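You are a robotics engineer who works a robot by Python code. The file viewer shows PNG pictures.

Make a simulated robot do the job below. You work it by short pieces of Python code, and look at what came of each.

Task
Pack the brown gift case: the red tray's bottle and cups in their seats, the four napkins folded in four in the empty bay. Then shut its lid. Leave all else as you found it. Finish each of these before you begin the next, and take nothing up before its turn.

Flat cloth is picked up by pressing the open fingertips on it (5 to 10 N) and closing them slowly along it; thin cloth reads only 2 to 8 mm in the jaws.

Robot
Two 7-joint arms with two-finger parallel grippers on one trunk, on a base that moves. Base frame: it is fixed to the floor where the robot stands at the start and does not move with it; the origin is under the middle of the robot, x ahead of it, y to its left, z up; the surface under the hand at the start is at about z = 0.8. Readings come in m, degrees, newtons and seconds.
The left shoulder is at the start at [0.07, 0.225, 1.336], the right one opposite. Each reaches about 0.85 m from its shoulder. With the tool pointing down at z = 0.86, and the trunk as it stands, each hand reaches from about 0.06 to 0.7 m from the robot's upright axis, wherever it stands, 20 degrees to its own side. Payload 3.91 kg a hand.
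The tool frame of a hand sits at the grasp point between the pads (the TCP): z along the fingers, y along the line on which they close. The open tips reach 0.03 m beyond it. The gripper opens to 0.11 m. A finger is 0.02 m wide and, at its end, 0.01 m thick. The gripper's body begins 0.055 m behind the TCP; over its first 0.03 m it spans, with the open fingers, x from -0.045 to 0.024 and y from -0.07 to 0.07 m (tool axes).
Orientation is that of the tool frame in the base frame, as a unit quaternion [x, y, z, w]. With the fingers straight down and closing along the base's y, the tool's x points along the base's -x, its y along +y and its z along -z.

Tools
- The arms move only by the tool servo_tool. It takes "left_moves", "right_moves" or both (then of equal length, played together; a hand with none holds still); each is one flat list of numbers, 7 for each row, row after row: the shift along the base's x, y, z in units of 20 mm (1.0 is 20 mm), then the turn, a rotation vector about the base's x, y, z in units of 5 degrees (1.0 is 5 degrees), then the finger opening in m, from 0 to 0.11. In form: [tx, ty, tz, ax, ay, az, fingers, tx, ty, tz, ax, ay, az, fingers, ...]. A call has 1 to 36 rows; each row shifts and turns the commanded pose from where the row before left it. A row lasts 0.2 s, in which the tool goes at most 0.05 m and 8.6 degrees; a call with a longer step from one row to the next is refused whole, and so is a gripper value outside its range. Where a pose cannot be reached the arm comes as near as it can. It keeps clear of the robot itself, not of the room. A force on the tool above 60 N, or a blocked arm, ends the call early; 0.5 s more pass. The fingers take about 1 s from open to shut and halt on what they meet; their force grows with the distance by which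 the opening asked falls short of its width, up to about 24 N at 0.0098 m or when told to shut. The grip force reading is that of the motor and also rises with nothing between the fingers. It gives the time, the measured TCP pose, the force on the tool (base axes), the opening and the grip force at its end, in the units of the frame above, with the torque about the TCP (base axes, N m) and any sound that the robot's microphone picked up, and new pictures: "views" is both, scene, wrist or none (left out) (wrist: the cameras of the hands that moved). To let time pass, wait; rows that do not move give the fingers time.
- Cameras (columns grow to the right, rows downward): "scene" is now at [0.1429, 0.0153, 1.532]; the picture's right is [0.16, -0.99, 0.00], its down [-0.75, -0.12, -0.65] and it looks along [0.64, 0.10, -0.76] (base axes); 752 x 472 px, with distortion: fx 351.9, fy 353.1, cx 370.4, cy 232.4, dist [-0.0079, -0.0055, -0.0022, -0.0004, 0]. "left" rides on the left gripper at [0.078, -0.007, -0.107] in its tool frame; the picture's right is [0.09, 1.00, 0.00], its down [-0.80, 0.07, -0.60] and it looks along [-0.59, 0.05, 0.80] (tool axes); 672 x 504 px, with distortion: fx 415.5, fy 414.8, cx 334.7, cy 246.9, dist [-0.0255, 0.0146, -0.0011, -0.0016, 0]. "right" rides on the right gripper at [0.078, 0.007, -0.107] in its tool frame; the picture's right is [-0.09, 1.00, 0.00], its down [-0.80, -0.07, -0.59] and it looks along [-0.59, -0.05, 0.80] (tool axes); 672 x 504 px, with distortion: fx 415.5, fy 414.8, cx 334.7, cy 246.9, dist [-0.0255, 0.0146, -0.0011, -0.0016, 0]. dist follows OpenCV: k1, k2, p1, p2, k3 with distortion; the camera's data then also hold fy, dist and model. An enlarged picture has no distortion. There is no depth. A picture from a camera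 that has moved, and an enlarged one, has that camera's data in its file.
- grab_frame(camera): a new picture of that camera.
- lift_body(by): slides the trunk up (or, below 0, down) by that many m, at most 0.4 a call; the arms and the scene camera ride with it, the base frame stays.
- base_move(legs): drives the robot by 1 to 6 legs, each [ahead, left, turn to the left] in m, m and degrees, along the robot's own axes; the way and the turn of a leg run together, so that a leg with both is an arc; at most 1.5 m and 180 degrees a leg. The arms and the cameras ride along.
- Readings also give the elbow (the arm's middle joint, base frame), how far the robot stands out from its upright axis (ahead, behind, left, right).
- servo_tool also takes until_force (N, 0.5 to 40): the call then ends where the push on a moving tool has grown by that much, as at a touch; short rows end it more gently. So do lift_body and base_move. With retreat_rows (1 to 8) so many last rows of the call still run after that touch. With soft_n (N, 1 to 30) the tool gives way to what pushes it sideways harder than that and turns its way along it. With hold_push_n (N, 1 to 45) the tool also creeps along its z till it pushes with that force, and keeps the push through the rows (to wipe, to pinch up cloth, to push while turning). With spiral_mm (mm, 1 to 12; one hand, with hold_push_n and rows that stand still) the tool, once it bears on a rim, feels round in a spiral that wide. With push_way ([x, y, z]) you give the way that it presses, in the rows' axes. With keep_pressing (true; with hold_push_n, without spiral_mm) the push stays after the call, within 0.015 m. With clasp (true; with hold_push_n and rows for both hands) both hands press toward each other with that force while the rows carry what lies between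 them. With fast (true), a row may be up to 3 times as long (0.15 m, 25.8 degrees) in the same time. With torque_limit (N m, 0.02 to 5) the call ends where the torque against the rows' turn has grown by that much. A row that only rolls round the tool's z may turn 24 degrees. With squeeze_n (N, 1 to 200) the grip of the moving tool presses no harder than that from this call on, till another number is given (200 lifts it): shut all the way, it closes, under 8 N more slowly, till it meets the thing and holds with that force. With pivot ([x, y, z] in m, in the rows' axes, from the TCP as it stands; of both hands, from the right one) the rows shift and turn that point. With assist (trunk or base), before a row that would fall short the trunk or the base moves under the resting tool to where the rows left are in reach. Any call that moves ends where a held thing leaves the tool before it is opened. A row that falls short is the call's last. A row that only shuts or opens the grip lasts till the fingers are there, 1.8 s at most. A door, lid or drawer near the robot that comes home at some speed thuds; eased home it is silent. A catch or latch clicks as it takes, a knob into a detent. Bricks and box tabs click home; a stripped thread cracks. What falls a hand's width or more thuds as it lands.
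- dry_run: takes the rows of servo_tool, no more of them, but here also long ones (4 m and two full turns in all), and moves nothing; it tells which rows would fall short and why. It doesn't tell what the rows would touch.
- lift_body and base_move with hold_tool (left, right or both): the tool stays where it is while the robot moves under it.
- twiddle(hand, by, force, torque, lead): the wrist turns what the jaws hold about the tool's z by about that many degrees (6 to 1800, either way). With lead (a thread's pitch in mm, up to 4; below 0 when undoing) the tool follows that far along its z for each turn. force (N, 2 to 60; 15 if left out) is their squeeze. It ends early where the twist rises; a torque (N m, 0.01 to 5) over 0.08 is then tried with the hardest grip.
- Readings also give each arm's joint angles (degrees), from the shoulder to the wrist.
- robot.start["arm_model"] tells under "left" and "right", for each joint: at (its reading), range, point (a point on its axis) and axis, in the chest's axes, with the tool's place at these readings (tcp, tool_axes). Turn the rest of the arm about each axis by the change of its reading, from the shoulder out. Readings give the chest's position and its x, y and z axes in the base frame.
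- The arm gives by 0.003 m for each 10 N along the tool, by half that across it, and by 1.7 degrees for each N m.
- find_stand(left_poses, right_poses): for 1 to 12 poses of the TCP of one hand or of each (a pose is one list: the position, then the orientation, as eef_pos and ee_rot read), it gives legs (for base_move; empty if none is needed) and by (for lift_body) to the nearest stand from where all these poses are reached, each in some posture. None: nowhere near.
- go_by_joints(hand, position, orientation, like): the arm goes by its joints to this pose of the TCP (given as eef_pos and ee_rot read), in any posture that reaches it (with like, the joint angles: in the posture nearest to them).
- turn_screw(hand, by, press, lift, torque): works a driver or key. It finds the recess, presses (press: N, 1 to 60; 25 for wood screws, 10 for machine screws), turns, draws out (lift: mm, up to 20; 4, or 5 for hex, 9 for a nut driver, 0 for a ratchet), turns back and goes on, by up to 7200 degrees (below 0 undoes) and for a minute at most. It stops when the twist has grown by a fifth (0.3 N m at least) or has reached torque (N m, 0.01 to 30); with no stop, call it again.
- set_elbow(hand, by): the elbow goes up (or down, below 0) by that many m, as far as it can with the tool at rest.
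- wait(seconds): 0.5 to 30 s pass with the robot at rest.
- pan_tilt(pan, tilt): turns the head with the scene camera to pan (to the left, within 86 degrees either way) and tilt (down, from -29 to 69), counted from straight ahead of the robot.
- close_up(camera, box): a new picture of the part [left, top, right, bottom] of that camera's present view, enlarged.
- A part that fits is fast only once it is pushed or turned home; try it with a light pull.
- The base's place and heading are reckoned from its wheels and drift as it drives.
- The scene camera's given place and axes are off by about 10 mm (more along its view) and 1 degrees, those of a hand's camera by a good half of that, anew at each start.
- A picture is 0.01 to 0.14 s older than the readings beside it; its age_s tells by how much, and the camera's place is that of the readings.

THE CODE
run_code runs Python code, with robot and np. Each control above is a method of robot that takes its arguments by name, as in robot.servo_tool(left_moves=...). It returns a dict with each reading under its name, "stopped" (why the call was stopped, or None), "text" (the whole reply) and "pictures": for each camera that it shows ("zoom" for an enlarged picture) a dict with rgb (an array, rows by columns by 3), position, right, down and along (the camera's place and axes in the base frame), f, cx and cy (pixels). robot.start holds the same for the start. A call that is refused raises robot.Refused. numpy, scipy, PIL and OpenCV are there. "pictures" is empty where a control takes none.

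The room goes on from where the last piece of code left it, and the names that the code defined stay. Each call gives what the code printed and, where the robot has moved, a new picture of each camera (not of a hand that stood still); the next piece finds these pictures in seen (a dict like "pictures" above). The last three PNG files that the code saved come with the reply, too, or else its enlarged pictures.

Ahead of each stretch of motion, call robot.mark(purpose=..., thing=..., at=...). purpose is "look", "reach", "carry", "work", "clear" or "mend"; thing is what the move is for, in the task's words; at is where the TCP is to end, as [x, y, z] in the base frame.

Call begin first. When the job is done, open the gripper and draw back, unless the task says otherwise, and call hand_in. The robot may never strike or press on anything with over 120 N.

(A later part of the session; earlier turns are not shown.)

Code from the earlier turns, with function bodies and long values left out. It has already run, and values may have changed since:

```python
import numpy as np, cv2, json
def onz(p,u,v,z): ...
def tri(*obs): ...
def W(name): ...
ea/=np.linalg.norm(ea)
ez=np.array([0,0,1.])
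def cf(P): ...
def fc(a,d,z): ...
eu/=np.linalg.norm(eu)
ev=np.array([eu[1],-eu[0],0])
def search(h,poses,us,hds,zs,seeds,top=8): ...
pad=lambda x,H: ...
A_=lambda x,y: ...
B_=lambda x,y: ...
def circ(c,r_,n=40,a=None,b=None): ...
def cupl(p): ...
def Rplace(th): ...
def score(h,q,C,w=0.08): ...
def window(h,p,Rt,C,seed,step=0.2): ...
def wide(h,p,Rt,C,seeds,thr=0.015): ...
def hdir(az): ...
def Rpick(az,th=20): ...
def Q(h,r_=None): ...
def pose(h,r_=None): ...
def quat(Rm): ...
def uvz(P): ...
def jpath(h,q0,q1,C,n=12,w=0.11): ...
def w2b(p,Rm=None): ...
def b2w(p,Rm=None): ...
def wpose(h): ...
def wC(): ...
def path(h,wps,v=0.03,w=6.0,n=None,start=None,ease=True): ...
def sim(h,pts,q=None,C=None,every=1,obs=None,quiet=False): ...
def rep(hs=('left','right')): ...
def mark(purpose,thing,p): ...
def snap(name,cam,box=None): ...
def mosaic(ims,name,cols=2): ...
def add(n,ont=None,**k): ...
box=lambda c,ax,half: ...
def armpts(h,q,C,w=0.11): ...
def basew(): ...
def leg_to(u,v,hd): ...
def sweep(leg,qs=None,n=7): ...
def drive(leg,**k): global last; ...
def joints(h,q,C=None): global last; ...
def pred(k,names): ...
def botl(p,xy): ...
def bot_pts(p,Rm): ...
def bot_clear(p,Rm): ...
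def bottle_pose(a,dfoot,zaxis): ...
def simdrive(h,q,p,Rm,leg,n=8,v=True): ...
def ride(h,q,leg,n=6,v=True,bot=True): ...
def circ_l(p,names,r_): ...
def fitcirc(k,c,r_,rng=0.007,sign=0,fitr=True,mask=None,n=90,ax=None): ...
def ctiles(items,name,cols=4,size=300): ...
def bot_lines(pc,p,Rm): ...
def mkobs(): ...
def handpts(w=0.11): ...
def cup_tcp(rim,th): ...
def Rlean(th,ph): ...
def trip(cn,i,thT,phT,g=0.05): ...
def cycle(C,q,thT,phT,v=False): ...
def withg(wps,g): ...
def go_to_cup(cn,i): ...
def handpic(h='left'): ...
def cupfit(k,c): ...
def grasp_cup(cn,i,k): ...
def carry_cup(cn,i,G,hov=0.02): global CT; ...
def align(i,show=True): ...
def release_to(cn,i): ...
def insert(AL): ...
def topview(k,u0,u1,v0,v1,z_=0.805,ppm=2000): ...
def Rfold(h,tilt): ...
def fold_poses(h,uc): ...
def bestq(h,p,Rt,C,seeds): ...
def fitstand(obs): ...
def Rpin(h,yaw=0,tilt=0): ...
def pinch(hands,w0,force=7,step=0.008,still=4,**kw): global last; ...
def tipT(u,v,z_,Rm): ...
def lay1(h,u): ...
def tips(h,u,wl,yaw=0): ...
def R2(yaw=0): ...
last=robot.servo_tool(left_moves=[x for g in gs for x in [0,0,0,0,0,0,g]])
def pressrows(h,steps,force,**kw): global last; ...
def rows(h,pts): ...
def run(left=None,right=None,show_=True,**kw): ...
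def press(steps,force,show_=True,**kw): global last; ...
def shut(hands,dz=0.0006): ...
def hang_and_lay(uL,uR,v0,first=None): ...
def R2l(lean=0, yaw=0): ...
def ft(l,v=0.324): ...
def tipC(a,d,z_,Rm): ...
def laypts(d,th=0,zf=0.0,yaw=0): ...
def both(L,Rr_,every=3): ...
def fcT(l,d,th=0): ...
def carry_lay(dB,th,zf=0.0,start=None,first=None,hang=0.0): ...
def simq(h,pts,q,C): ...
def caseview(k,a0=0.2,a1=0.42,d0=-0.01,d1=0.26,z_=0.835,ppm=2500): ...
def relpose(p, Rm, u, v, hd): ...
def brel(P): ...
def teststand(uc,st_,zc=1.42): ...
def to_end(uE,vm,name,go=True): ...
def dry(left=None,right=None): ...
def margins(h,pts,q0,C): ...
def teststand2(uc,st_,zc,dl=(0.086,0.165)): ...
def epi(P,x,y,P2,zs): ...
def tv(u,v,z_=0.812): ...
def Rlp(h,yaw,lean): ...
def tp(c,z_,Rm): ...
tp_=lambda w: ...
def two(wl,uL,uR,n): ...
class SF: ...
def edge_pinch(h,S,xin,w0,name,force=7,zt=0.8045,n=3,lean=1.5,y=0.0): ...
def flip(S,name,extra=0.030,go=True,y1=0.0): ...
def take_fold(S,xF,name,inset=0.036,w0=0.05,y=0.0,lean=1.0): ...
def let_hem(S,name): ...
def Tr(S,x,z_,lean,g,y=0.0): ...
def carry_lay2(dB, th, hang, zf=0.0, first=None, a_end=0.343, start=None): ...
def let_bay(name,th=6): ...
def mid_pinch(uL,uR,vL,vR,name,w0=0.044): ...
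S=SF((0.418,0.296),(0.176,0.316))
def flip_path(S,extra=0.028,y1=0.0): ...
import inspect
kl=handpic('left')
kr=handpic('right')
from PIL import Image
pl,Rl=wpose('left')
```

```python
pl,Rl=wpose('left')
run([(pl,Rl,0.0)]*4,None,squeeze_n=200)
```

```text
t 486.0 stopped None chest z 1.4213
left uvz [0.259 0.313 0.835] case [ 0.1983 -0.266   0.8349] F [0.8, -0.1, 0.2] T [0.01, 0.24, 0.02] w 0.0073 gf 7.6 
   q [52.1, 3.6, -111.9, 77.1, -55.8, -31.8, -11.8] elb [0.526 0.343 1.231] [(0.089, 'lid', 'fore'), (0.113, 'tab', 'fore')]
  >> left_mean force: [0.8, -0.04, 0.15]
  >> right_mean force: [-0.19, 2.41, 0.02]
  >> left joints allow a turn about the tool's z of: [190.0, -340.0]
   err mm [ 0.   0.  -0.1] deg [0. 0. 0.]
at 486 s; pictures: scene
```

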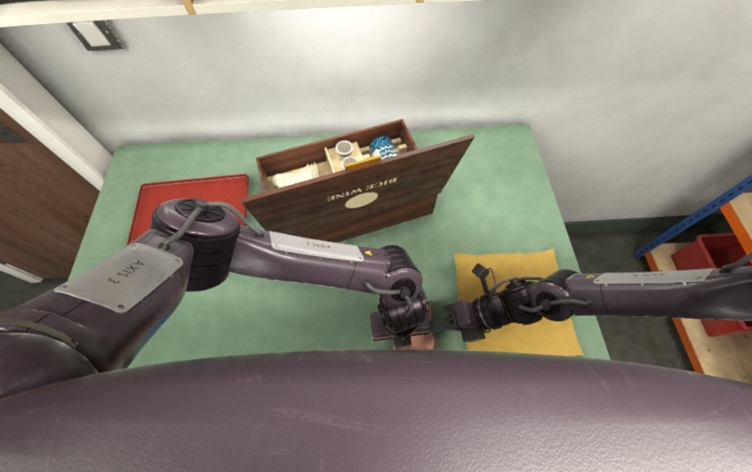

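```python
let_hem(S,'pink napkin')
kl=handpic('left');kr=handpic('right')
mosaic([W(kl),W(kr)],'/tmp/a.png')
```

```text
(np.float64(0.0), (0.089, 'table', 'flange'), (0.01, 'table', 'hand'), array([  49,   48, -119,   83,  -12,   23,  -70]), array([  53,   56, -116,   86,   -9,   31,  -66])) every row is in reach
t 489.1 stopped None chest z 1.4213
right uvz [0.11  0.321 0.866] case [ 0.0527 -0.2983  0.8661] F [-1.0, 2.3, -0.2] T [0.1, -0.43, -0.37] w 0.0136 gf 0.1 
   q [52.2, 56.8, -117.8, 86.4, -12.4, 30.9, -70.2] elb [-0.16   0.211  1.304] [(0.112, 'table', 'flange'), (0.26, 'lid', 'flange')]
  >> right joints allow a turn about the tool's z of: [270.0, -110.0]
   err mm [ 1.1  1.5 -0.8] deg [0.2 0.1 0. ]
cell 672 504
at 489 s; pictures: scene, right, a.png
```

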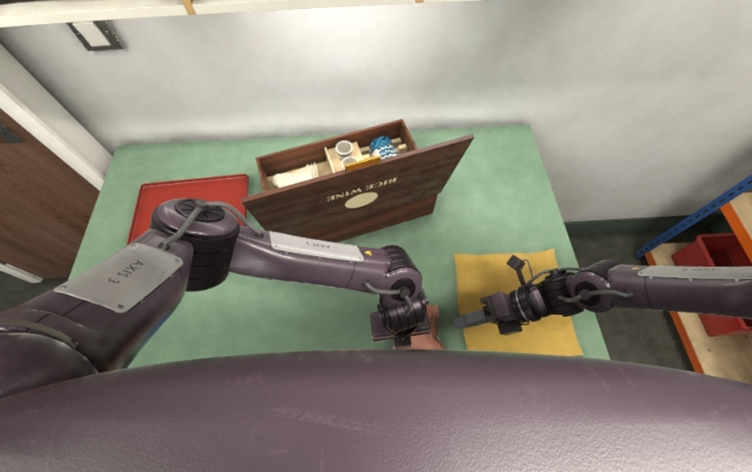

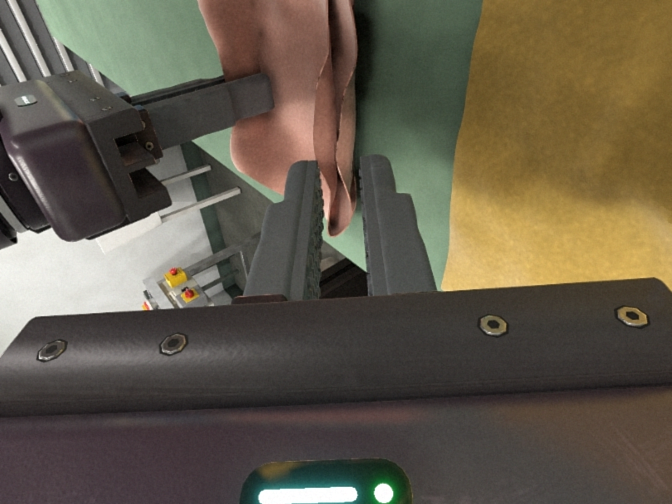

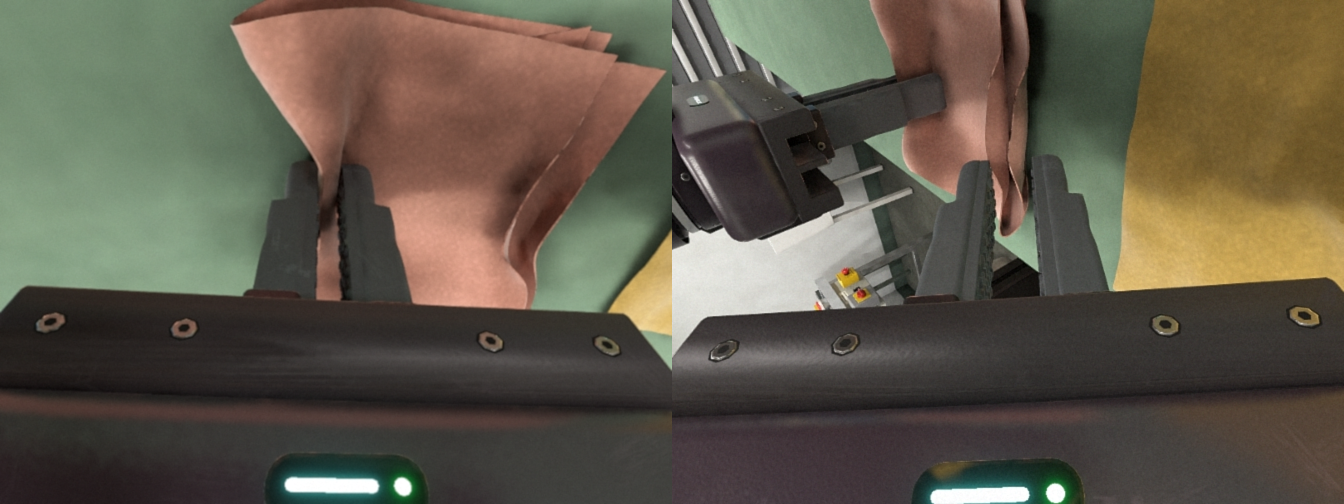

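```python
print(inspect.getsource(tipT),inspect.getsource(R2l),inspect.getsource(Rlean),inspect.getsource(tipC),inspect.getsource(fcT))
pl,Rl=wpose('left');print(uvz(pl+0.03*Rl[:,2]))
L=path('left',ft([(0.258,0.825,8),(0.254,0.855,22)],v=0.313),v=0.012,w=3.5)
print(len(L),dry(L),simq('left',L,Q('left'),wC())[1:],both(L,None,0))
mark('carry','pink napkin',fc(0.343,0.08,0.90) if False else L[-1][0])
run(L,None)
kl=handpic('left');kr=handpic('right')
mosaic([W(kl),W(kr)],'/tmp/a.png')
```

```text
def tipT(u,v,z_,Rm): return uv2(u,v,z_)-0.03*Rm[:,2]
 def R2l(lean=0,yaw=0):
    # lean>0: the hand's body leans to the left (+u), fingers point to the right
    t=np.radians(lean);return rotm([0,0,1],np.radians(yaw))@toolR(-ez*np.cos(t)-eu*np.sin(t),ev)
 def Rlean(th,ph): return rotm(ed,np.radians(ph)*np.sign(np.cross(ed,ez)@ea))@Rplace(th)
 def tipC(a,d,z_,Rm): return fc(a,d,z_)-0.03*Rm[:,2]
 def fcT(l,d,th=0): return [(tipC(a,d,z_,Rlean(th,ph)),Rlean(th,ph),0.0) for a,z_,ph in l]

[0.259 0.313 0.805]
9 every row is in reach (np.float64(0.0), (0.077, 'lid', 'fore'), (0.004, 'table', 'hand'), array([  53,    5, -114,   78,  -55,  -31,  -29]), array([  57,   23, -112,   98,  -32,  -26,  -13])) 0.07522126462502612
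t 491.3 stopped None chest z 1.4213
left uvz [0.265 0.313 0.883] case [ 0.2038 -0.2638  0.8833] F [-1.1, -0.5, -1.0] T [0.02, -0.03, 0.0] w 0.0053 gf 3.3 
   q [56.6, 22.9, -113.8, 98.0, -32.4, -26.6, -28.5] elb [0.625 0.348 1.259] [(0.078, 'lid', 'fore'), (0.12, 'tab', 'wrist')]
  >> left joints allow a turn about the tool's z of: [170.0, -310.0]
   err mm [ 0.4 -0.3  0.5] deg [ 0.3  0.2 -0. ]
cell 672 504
at 491 s; pictures: scene, left, a.png
```

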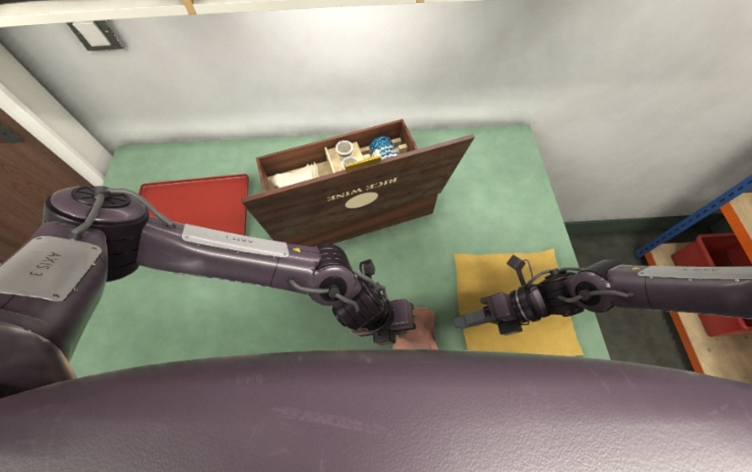

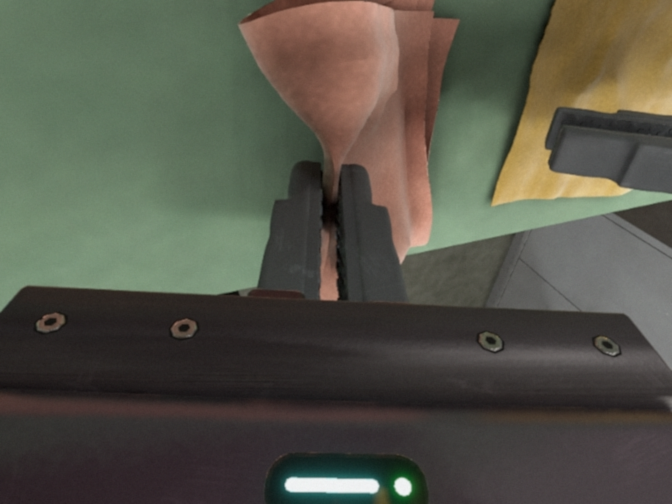

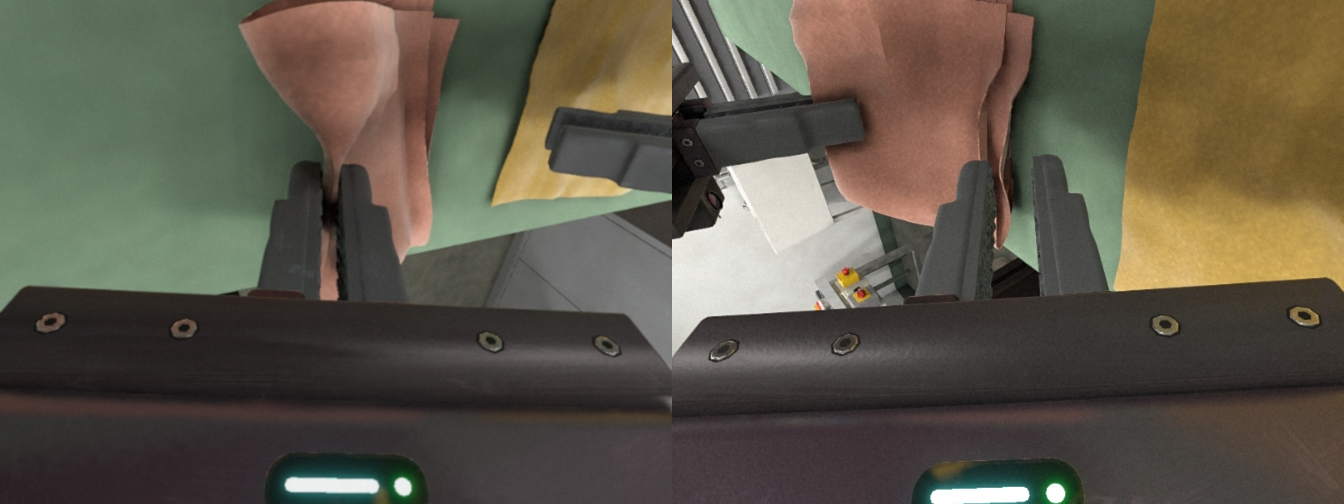

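```python
snap('z1','left',[200,0,520,260]);Image.fromarray(W('z1')['rgb']).save('/tmp/a.png')
snap('z3','right',[80,0,420,270]);Image.fromarray(W('z3')['rgb']).save('/tmp/b.png')
snap('z4','scene',[350,280,470,370]);Image.fromarray(W('z4')['rgb']).save('/tmp/c.png')
```

```text
at 491 s; pictures: a.png, b.png, c.png
```

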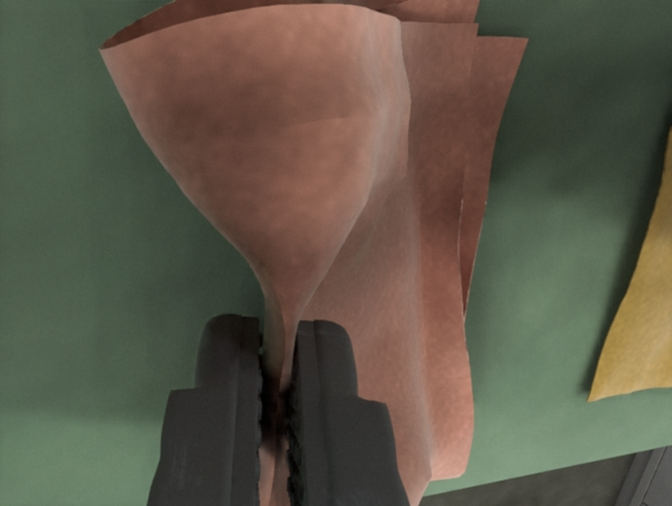

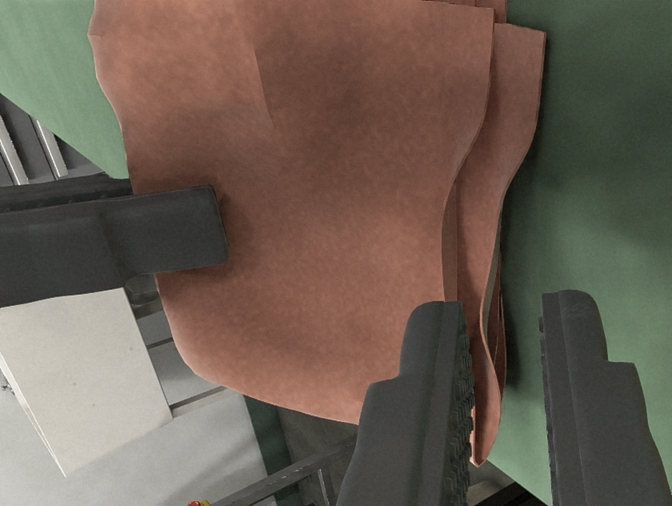

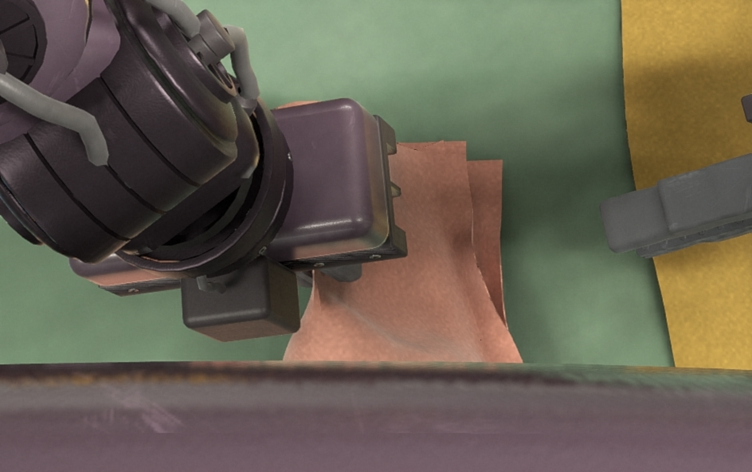

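```python
L=path('left',ft([(0.254,0.885,33),(0.262,0.918,42)],v=0.313),v=0.012,w=3.5)
print(len(L),dry(L),simq('left',L,Q('left'),wC())[1:],both(L,None,0))
run(L,None)
kl=handpic('left');kr=handpic('right')
snap('z4','scene',[340,270,470,370])
mosaic([W(kl),W(kr),W('z4')],'/tmp/a.png')
```

```text
8 every row is in reach (np.float64(0.0), (0.076, 'lid', 'fore'), (0.052, 'table', 'hand'), array([  57,   24, -116,   98,  -31,  -25,  -44]), array([  57,   40, -114,  109,  -12,  -13,  -30])) 0.10251858862879171
t 493.4 stopped None chest z 1.4213
left uvz [0.282 0.313 0.939] case [ 0.2205 -0.2594  0.9395] F [-2.2, -2.0, -2.7] T [0.04, -0.07, 0.12] w 0.0053 gf 2.9 
   q [57.3, 40.4, -116.5, 109.9, -11.0, -13.3, -43.8] elb [0.707 0.317 1.284] [(0.094, 'lid', 'fore'), (0.164, 'tab', 'wrist')]
  >> left joints allow a turn about the tool's z of: [140.0, -270.0]
   err mm [ 0.3  0.2 -0.8] deg [-0.2  0.1 -0. ]
cell 752 504
at 494 s; pictures: scene, left, a.png
```

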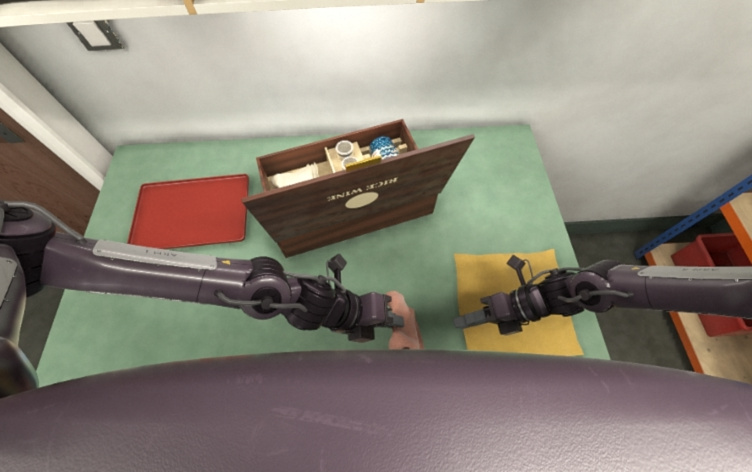

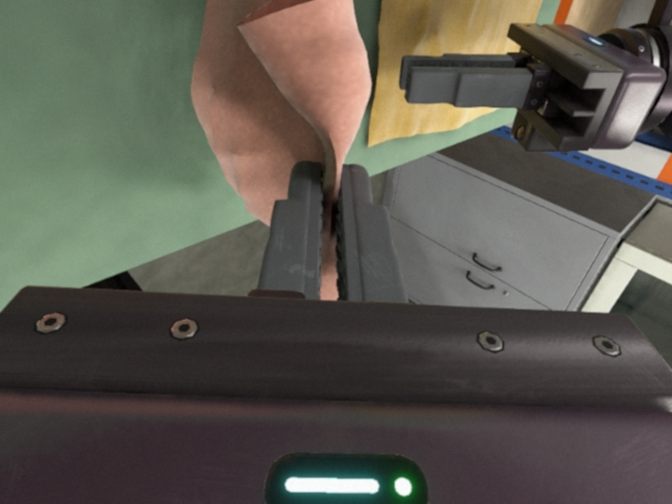

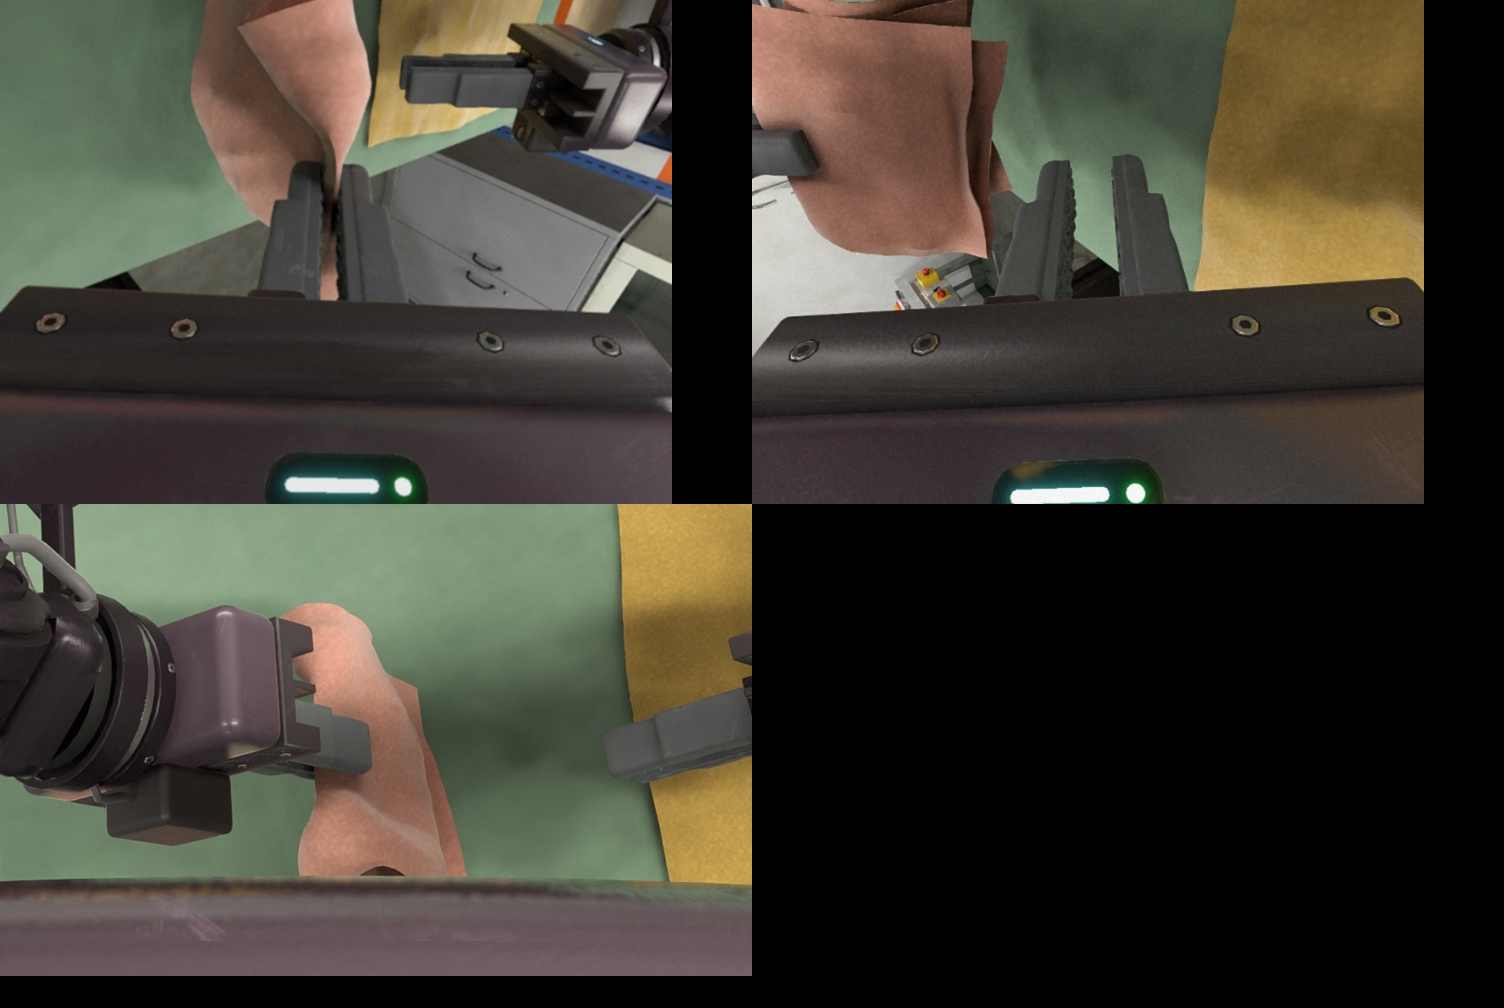

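```python
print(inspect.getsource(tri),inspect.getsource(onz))
try:
    r_=tri([(W(kr),255,42),(W('z4'),417,182)]);print(r_)
    print(uvz(r_[0] if isinstance(r_,tuple) else r_))
except Exception as e: print(e)
for (a,b) in [(255,42),(260,190),(219,28),(237,258)]:
    for z_ in (0.805,0.82,0.835): print((a,b),z_,uvz(onz(W(kr),a,b,z_)))
snap('z3','right',[0,0,340,270]);Image.fromarray(W('z3')['rgb']).save('/tmp/b.png')
snap('z5','scene',[240,120,400,220]);Image.fromarray(W('z5')['rgb']).save('/tmp/c.png')
```

```text
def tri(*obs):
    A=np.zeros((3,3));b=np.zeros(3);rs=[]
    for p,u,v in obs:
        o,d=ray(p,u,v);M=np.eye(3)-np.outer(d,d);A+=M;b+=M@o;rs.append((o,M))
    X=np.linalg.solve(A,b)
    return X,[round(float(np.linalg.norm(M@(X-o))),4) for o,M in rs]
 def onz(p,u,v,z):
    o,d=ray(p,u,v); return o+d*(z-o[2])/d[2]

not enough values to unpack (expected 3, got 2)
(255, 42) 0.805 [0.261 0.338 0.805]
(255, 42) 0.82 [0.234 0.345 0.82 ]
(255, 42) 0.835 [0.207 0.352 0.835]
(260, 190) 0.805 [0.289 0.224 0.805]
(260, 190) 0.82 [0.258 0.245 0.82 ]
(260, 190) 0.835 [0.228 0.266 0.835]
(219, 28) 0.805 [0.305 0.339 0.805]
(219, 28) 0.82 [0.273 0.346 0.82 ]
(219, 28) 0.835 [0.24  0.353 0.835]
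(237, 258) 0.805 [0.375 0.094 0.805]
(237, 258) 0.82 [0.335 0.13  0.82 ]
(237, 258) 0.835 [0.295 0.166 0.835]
at 494 s; pictures: b.png, c.png
```

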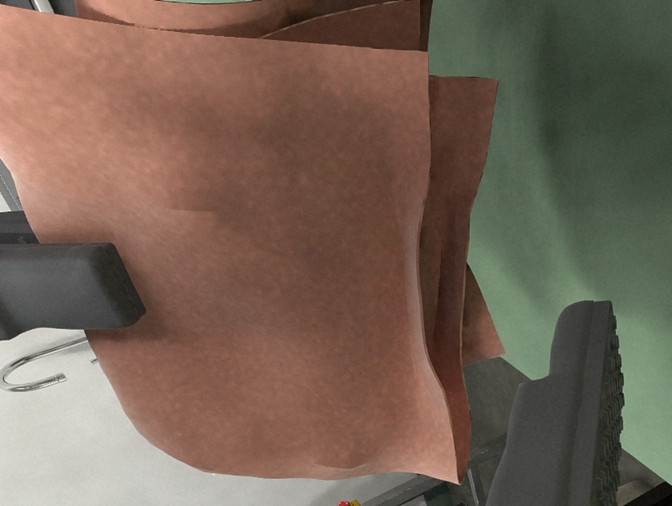

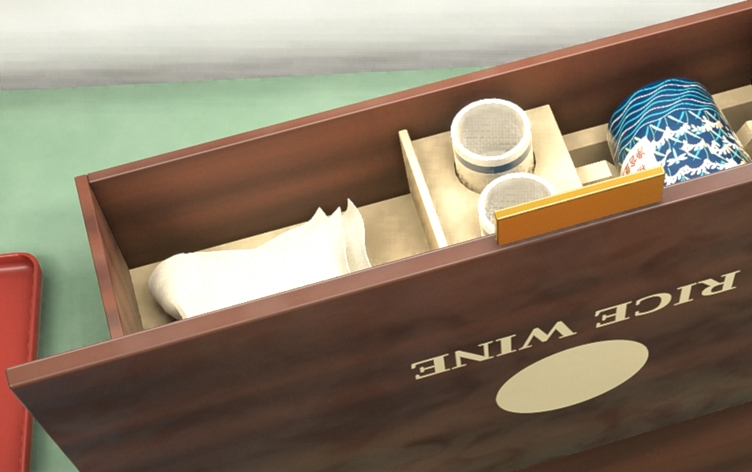

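```python
X,e=tri((W(kr),255,42),(W('z4'),417,182));print(uvz(X),e)
# near corners seen in right cam (237,258) and scene (468,377)?
X,e=tri((W(kr),237,258),(W('z4'),466,376));print(uvz(X),e)
first=[(tipT(0.40,0.34,0.965,R2l(46)),R2l(46),0.0),(tipT(0.565,0.40,0.995,R2l(48,-6)),R2l(48,-6),0.0),(tipC(0.468,0.0,1.01,Rlean(3,48)),Rlean(3,48),0.0)]
print([cf(f[0]+0.03*f[1][:,2]) for f in first], np.degrees(np.arctan2(ea@ev,ea@eu)))
L,L2=carry_lay2(0.082,6,0.11,zf=0.016,first=first)
print(len(L),len(L2))
print(dry(L));r_=simq('left',L,Q('left'),wC());print(r_[1:]);print(simq('left',L2,r_[0],wC())[1:])
```

```text
[0.218 0.356 0.832] [0.0068, 0.0068]
[0.206 0.259 0.871] [0.0107, 0.0107]
[array([ 0.3265, -0.2018,  0.965 ]), array([ 0.4691, -0.0994,  0.995 ]), array([ 0.468, -0.   ,  1.01 ])] -15.692387525340443
27 12
every row is in reach
(np.float64(0.0), (0.065, 'lid', 'flange'), (0.014, 'lid', 'hand'), array([  58,   40, -121,   78,  -36,  -11,  -71]), array([  79,   80, -109,  117,  -11,   39,  -29]))
(np.float64(0.0), (0.046, 'lid', 'flange'), (0.016, 'wl', 'hand'), array([  72,   37, -118,   66,  -30,    9,  -35]), array([  78,   39, -111,   77,  -28,   10,  -29]))
at 494 s; pictures: scene
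```

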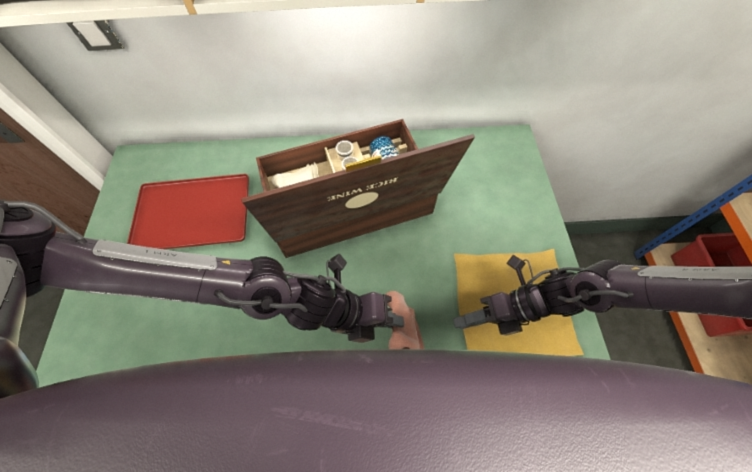

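```python
def carry3(dB,th,hang,zf,first,a_end=0.343,start=None,d_in=None):
    zc=max(0.909+hang+0.022,1.02);d_in=dB-0.015 if d_in is None else d_in
    car=first+[(tipC(0.452,d_in,zc,Rlean(th,50)),Rlean(th,50),0.0)]+fcT([(0.37,zc-0.003,48),(0.292,0.829+zf+hang+0.055,40),(0.262,0.829+zf+hang+0.026,33)],dB,th)
    L=path('left',car,v=0.03,start=start);z0=0.829+zf
    lay=fcT([(0.269,z0+hang-0.004,30),(0.296,z0+0.84*hang-0.002,27),(0.323,z0+0.6*hang,24),(a_end,z0+0.03,22)],dB,th)
    return L,path('left',lay,start=L[-1],v=0.015)
first=[(tipT(0.40,0.335,0.97,R2l(46)),R2l(46),0.0),(tipT(0.57,0.40,1.005,R2l(48,-6)),R2l(48,-6),0.0),(tipC(0.476,0.0,1.025,Rlean(3,48)),Rlean(3,48),0.0)]
L,L2=carry3(0.084,6,0.10,0.016,first)
print(len(L),len(L2));print(dry(L))
q=Q('left')
for i,p in enumerate(L+L2):
    r_=simq('left',[p],q,wC());q=r_[0];print(i,cf(p[0]+0.03*p[1][:,2]).round(3),r_[2],r_[3])
```

```text
27 11
every row is in reach
0 [ 0.211 -0.261  0.922] (0.091, 'lid', 'fore') (0.085, 'lid', 'hand')
1 [ 0.231 -0.254  0.932] (0.088, 'lid', 'wrist') (0.076, 'lid', 'hand')
2 [ 0.256 -0.243  0.943] (0.09, 'lid', 'wrist') (0.063, 'lid', 'hand')
3 [ 0.281 -0.232  0.953] (0.09, 'lid', 'wrist') (0.049, 'lid', 'hand')
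4 [ 0.305 -0.219  0.962] (0.088, 'lid', 'wrist') (0.035, 'lid', 'hand')
5 [ 0.329 -0.206  0.97 ] (0.089, 'lid', 'wrist') (0.021, 'lid', 'hand')
6 [ 0.355 -0.192  0.977] (0.087, 'lid', 'flange') (0.018, 'lid', 'hand')
7 [ 0.384 -0.177  0.983] (0.093, 'lid', 'flange') (0.034, 'lid', 'hand')
8 [ 0.414 -0.16   0.988] (0.107, 'lid', 'flange') (0.06, 'lid', 'hand')
9 [ 0.44  -0.143  0.993] (0.124, 'lid', 'flange') (0.086, 'lid', 'hand')
10 [ 0.46  -0.125  0.998] (0.139, 'lid', 'flange') (0.094, 'lid', 'hand')
11 [ 0.472 -0.105  1.003] (0.149, 'lid', 'flange') (0.094, 'lid', 'hand')
12 [ 0.475 -0.084  1.008] (0.154, 'lid', 'flange') (0.083, 'lid', 'hand')
13 [ 0.476 -0.061  1.014] (0.159, 'lid', 'flange') (0.074, 'lid', 'hand')
14 [ 0.476 -0.037  1.019] (0.162, 'lid', 'flange') (0.071, 'lid', 'hand')
15 [ 0.476 -0.012  1.023] (0.164, 'lid', 'flange') (0.072, 'lid', 'hand')
16 [0.475 0.015 1.027] (0.167, 'lid', 'flange') (0.078, 'lid', 'hand')
17 [0.466 0.05  1.03 ] (0.153, 'shelf', 'wrist') (0.091, 'lid', 'hand')
18 [0.451 0.069 1.031] (0.141, 'shelf', 'wrist') (0.097, 'lid', 'hand')
19 [0.427 0.075 1.03 ] (0.131, 'shelf', 'wrist') (0.092, 'lid', 'hand')
20 [0.395 0.081 1.029] (0.12, 'shelf', 'wrist') (0.081, 'lid', 'hand')
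21 [0.365 0.085 1.027] (0.104, 'lid', 'flange') (0.07, 'lid', 'hand')
22 [0.338 0.085 1.021] (0.086, 'lid', 'flange') (0.064, 'lid', 'hand')
23 [0.31  0.084 1.01 ] (0.073, 'lid', 'flange') (0.061, 'lid', 'hand')
24 [0.286 0.084 0.996] (0.068, 'lid', 'flange') (0.058, 'lid', 'hand')
25 [0.27  0.084 0.98 ] (0.066, 'lid', 'flange') (0.055, 'lid', 'hand')
26 [0.262 0.084 0.971] (0.064, 'lid', 'wrist') (0.054, 'lid', 'hand')
27 [0.262 0.084 0.964] (0.063, 'lid', 'wrist') (0.053, 'lid', 'hand')
28 [0.265 0.084 0.952] (0.06, 'lid', 'wrist') (0.05, 'lid', 'hand')
29 [0.269 0.084 0.941] (0.059, 'lid', 'wrist') (0.048, 'lid', 'hand')
30 [0.28  0.084 0.934] (0.058, 'lid', 'wrist') (0.047, 'lid', 'hand')
31 [0.294 0.084 0.928] (0.057, 'lid', 'flange') (0.046, 'lid', 'hand')
32 [0.306 0.084 0.92 ] (0.056, 'lid', 'flange') (0.044, 'lid', 'hand')
33 [0.317 0.084 0.911] (0.054, 'lid', 'flange') (0.042, 'lid', 'hand')
34 [0.327 0.084 0.901] (0.052, 'lid', 'flange') (0.039, 'wl', 'hand')
35 [0.335 0.084 0.89 ] (0.05, 'lid', 'flange') (0.028, 'wl', 'hand')
36 [0.34  0.084 0.88 ] (0.048, 'lid', 'flange') (0.019, 'wl', 'hand')
37 [0.343 0.084 0.875] (0.048, 'lid', 'flange') (0.015, 'wl', 'hand')
at 494 s; pictures: scene
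```

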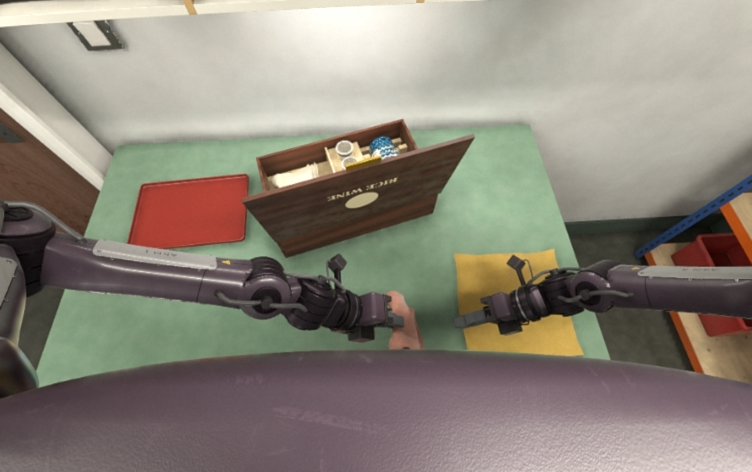

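```python
first=[(tipT(0.41,0.318,0.97,R2l(46)),R2l(46),0.0),(tipT(0.572,0.395,1.005,R2l(48,-6)),R2l(48,-6),0.0),(tipC(0.476,0.0,1.025,Rlean(3,48)),Rlean(3,48),0.0)]
dB=0.084;th=6
car=first+[(tipC(0.452,0.069,1.031,Rlean(th,50)),Rlean(th,50),0.0)]+fcT([(0.37,1.028,48),(0.30,1.003,40),(0.276,0.978,34)],dB,th)
L=path('left',car,v=0.027)
d=dry(L);r_=simq('left',L,Q('left'),wC());print(len(L),d,r_[1:])
assert d.startswith('every') and r_[3][0]>0.025
mark('carry','pink napkin',tipC(0.343,dB,0.875,Rlean(6,22)))
run(L,None)
kl=handpic('left');snap('z5','scene',[230,100,400,220]);mosaic([W(kl),W('z5')],'/tmp/a.png')
```

```text
29 every row is in reach (np.float64(0.0), (0.066, 'lid', 'flange'), (0.038, 'lid', 'hand'), array([  58,   42, -122,   78,  -39,  -12,  -72]), array([  80,   84, -110,  120,  -11,   39,  -31]))
t 500.3 stopped None chest z 1.4223
left uvz [0.444 0.621 1.002] case [0.2931 0.0802 1.0024] F [-1.8, -2.0, -1.7] T [0.07, -0.29, 0.22] w 0.0053 gf 2.9 
   q [77.8, 43.9, -110.3, 80.3, -28.2, 9.3, -31.1] elb [0.72  0.343 1.367] [(0.061, 'lid', 'flange'), (0.091, 'shelf', 'wrist')]
  >> left joints allow a turn about the tool's z of: [160.0, -290.0]
   err mm [-0.6  0.5 -0.3] deg [ 0.1 -0.4  0.3]
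cell 752 504
at 501 s; pictures: scene, left, a.png
```

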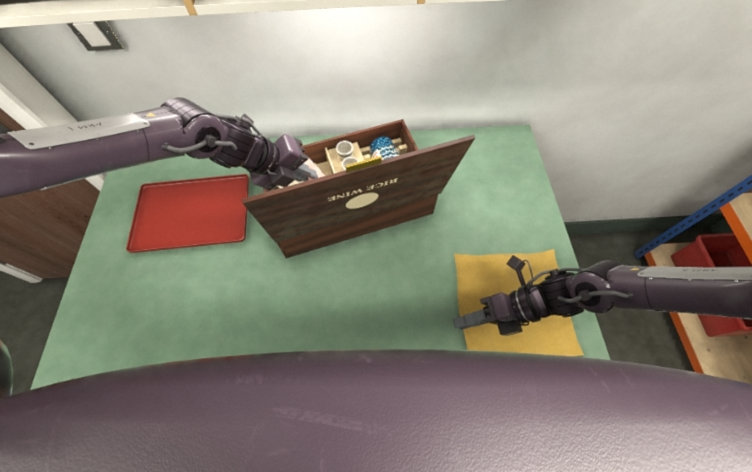

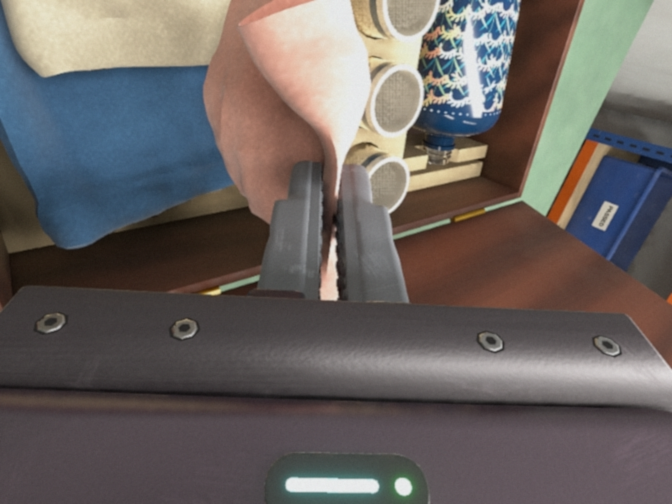

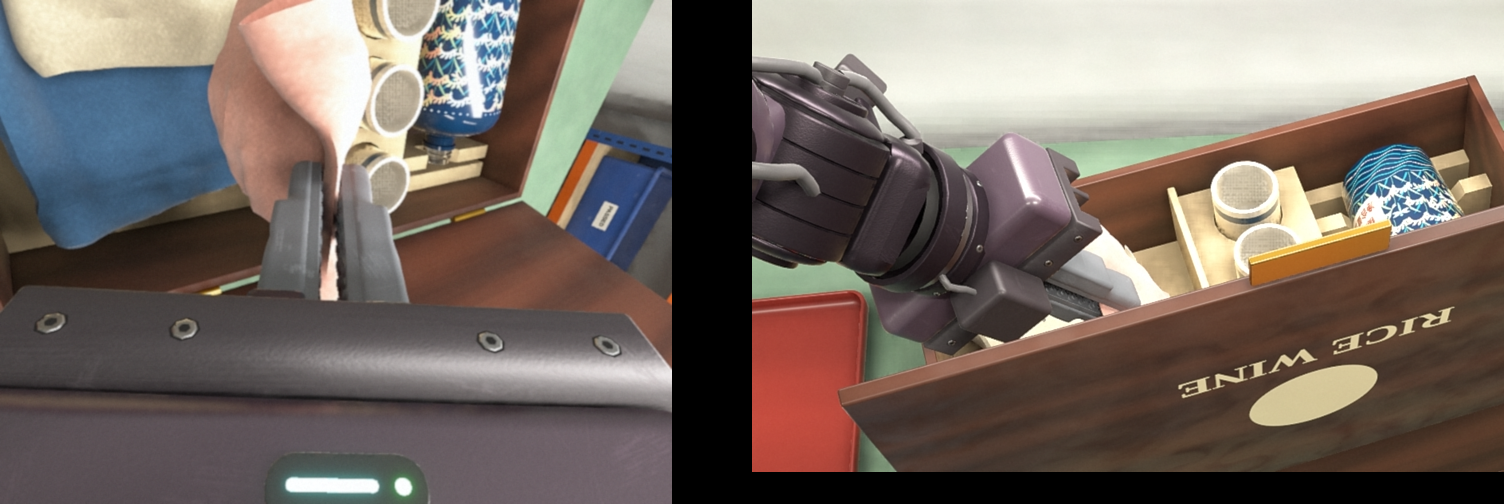

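```python
for (a,b) in [(232,5),(209,90),(222,160),(268,222),(368,60),(345,160)]:
    print((a,b),[cf(onz(W(kl),a,b,z_)).round(3).tolist() for z_ in (0.875,0.89,0.91,0.94)])
o=caseview(kl,0.15,0.42,-0.01,0.2,z_=0.845);Image.fromarray(o).save('/tmp/a.png')
```

```text
(232, 5) [[0.27, 0.14, 0.875], [0.276, 0.14, 0.89], [0.285, 0.14, 0.91], [0.298, 0.141, 0.94]]
(209, 90) [[0.284, 0.1, 0.875], [0.29, 0.103, 0.89], [0.297, 0.107, 0.91], [0.308, 0.113, 0.94]]
(222, 160) [[0.279, 0.062, 0.875], [0.285, 0.067, 0.89], [0.293, 0.075, 0.91], [0.305, 0.085, 0.94]]
(268, 222) [[0.25, 0.015, 0.875], [0.258, 0.024, 0.89], [0.268, 0.035, 0.91], [0.284, 0.053, 0.94]]
(368, 60) [[0.179, 0.115, 0.875], [0.192, 0.117, 0.89], [0.208, 0.12, 0.91], [0.234, 0.123, 0.94]]
(345, 160) [[0.19, 0.051, 0.875], [0.202, 0.057, 0.89], [0.218, 0.065, 0.91], [0.241, 0.077, 0.94]]
at 501 s; pictures: a.png
```

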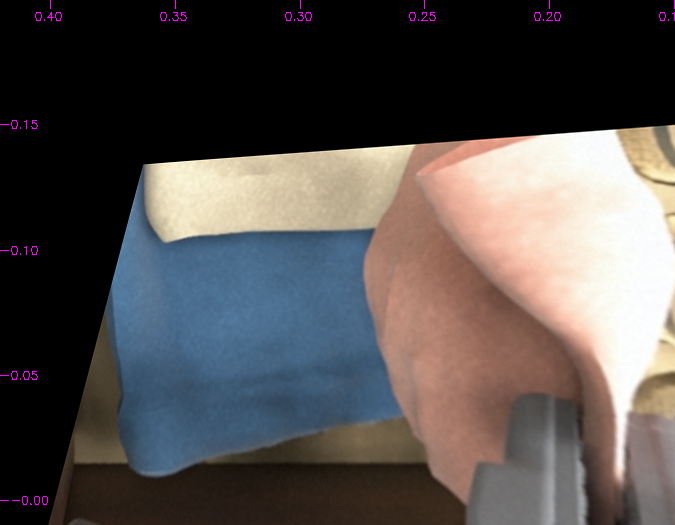

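```python
lay=fcT([(0.265,0.960,32),(0.272,0.941,30),(0.297,0.926,27),(0.324,0.904,24),(0.344,0.876,22)],0.083,6)
L2=path('left',lay,v=0.015)
d=dry(L2);r_=simq('left',L2,Q('left'),wC());print(len(L2),d,r_[1:])
assert d.startswith('every') and r_[3][0]>0.01
run(L2,None)
kl=handpic('left')
```

```text
11 every row is in reach (np.float64(0.0), (0.047, 'lid', 'flange'), (0.014, 'wl', 'hand'), array([  71,   37, -117,   66,  -30,    9,  -36]), array([  77,   42, -110,   78,  -28,   10,  -31]))
t 504.2 stopped None chest z 1.4224
left uvz [0.504 0.604 0.904] case [0.3552 0.0804 0.9042] F [-0.8, -1.7, -1.0] T [0.15, -0.05, 0.0] w 0.0053 gf 2.9 
   q [71.1, 37.8, -115.4, 67.0, -29.3, 8.4, -36.4] elb [0.695 0.351 1.334] [(0.045, 'lid', 'flange'), (0.085, 'wl', 'flange')]
  >> left joints allow a turn about the tool's z of: [150.0, -330.0]
   err mm [ 0.6 -0.   0.5] deg [ 0.3  0.2 -0.2]
at 505 s; pictures: scene, left
```

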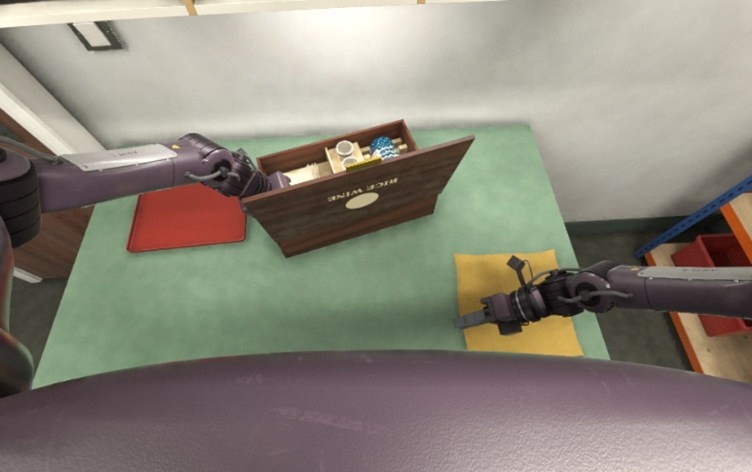

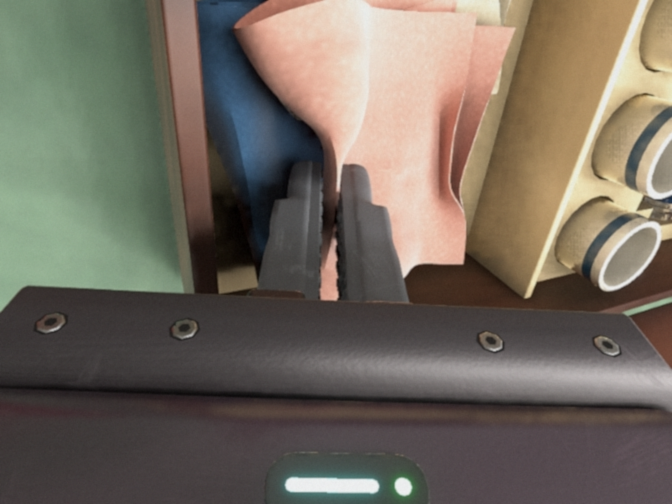

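```python
let_bay('pink napkin')
kl=handpic('left');o=caseview(kl,0.19,0.42,-0.01,0.2,z_=0.858);Image.fromarray(o).save('/tmp/a.png')
```

```text
(np.float64(0.0), (0.048, 'lid', 'flange'), (0.009, 'wl', 'hand'), array([  71,   37, -115,   65,  -34,    8,  -37]), array([  80,   51, -114,   82,  -30,    9,  -36])) every row is in reach
t 507.5 stopped None chest z 1.4213
left uvz [0.528 0.588 0.984] case [0.3828 0.0714 0.9836] F [-1.6, -1.7, -1.5] T [0.1, -0.2, 0.07] w 0.0287 gf 0.0 
   q [80.8, 51.5, -115.4, 83.9, -33.4, 8.1, -35.7] elb [0.75  0.319 1.381] [(0.062, 'lid', 'flange'), (0.101, 'shelf', 'wrist')]
  >> left joints allow a turn about the tool's z of: [150.0, -230.0]
   err mm [-0.6 -0.  -0.6] deg [-0.   0.1 -0. ]
at 508 s; pictures: scene, left, a.png
```

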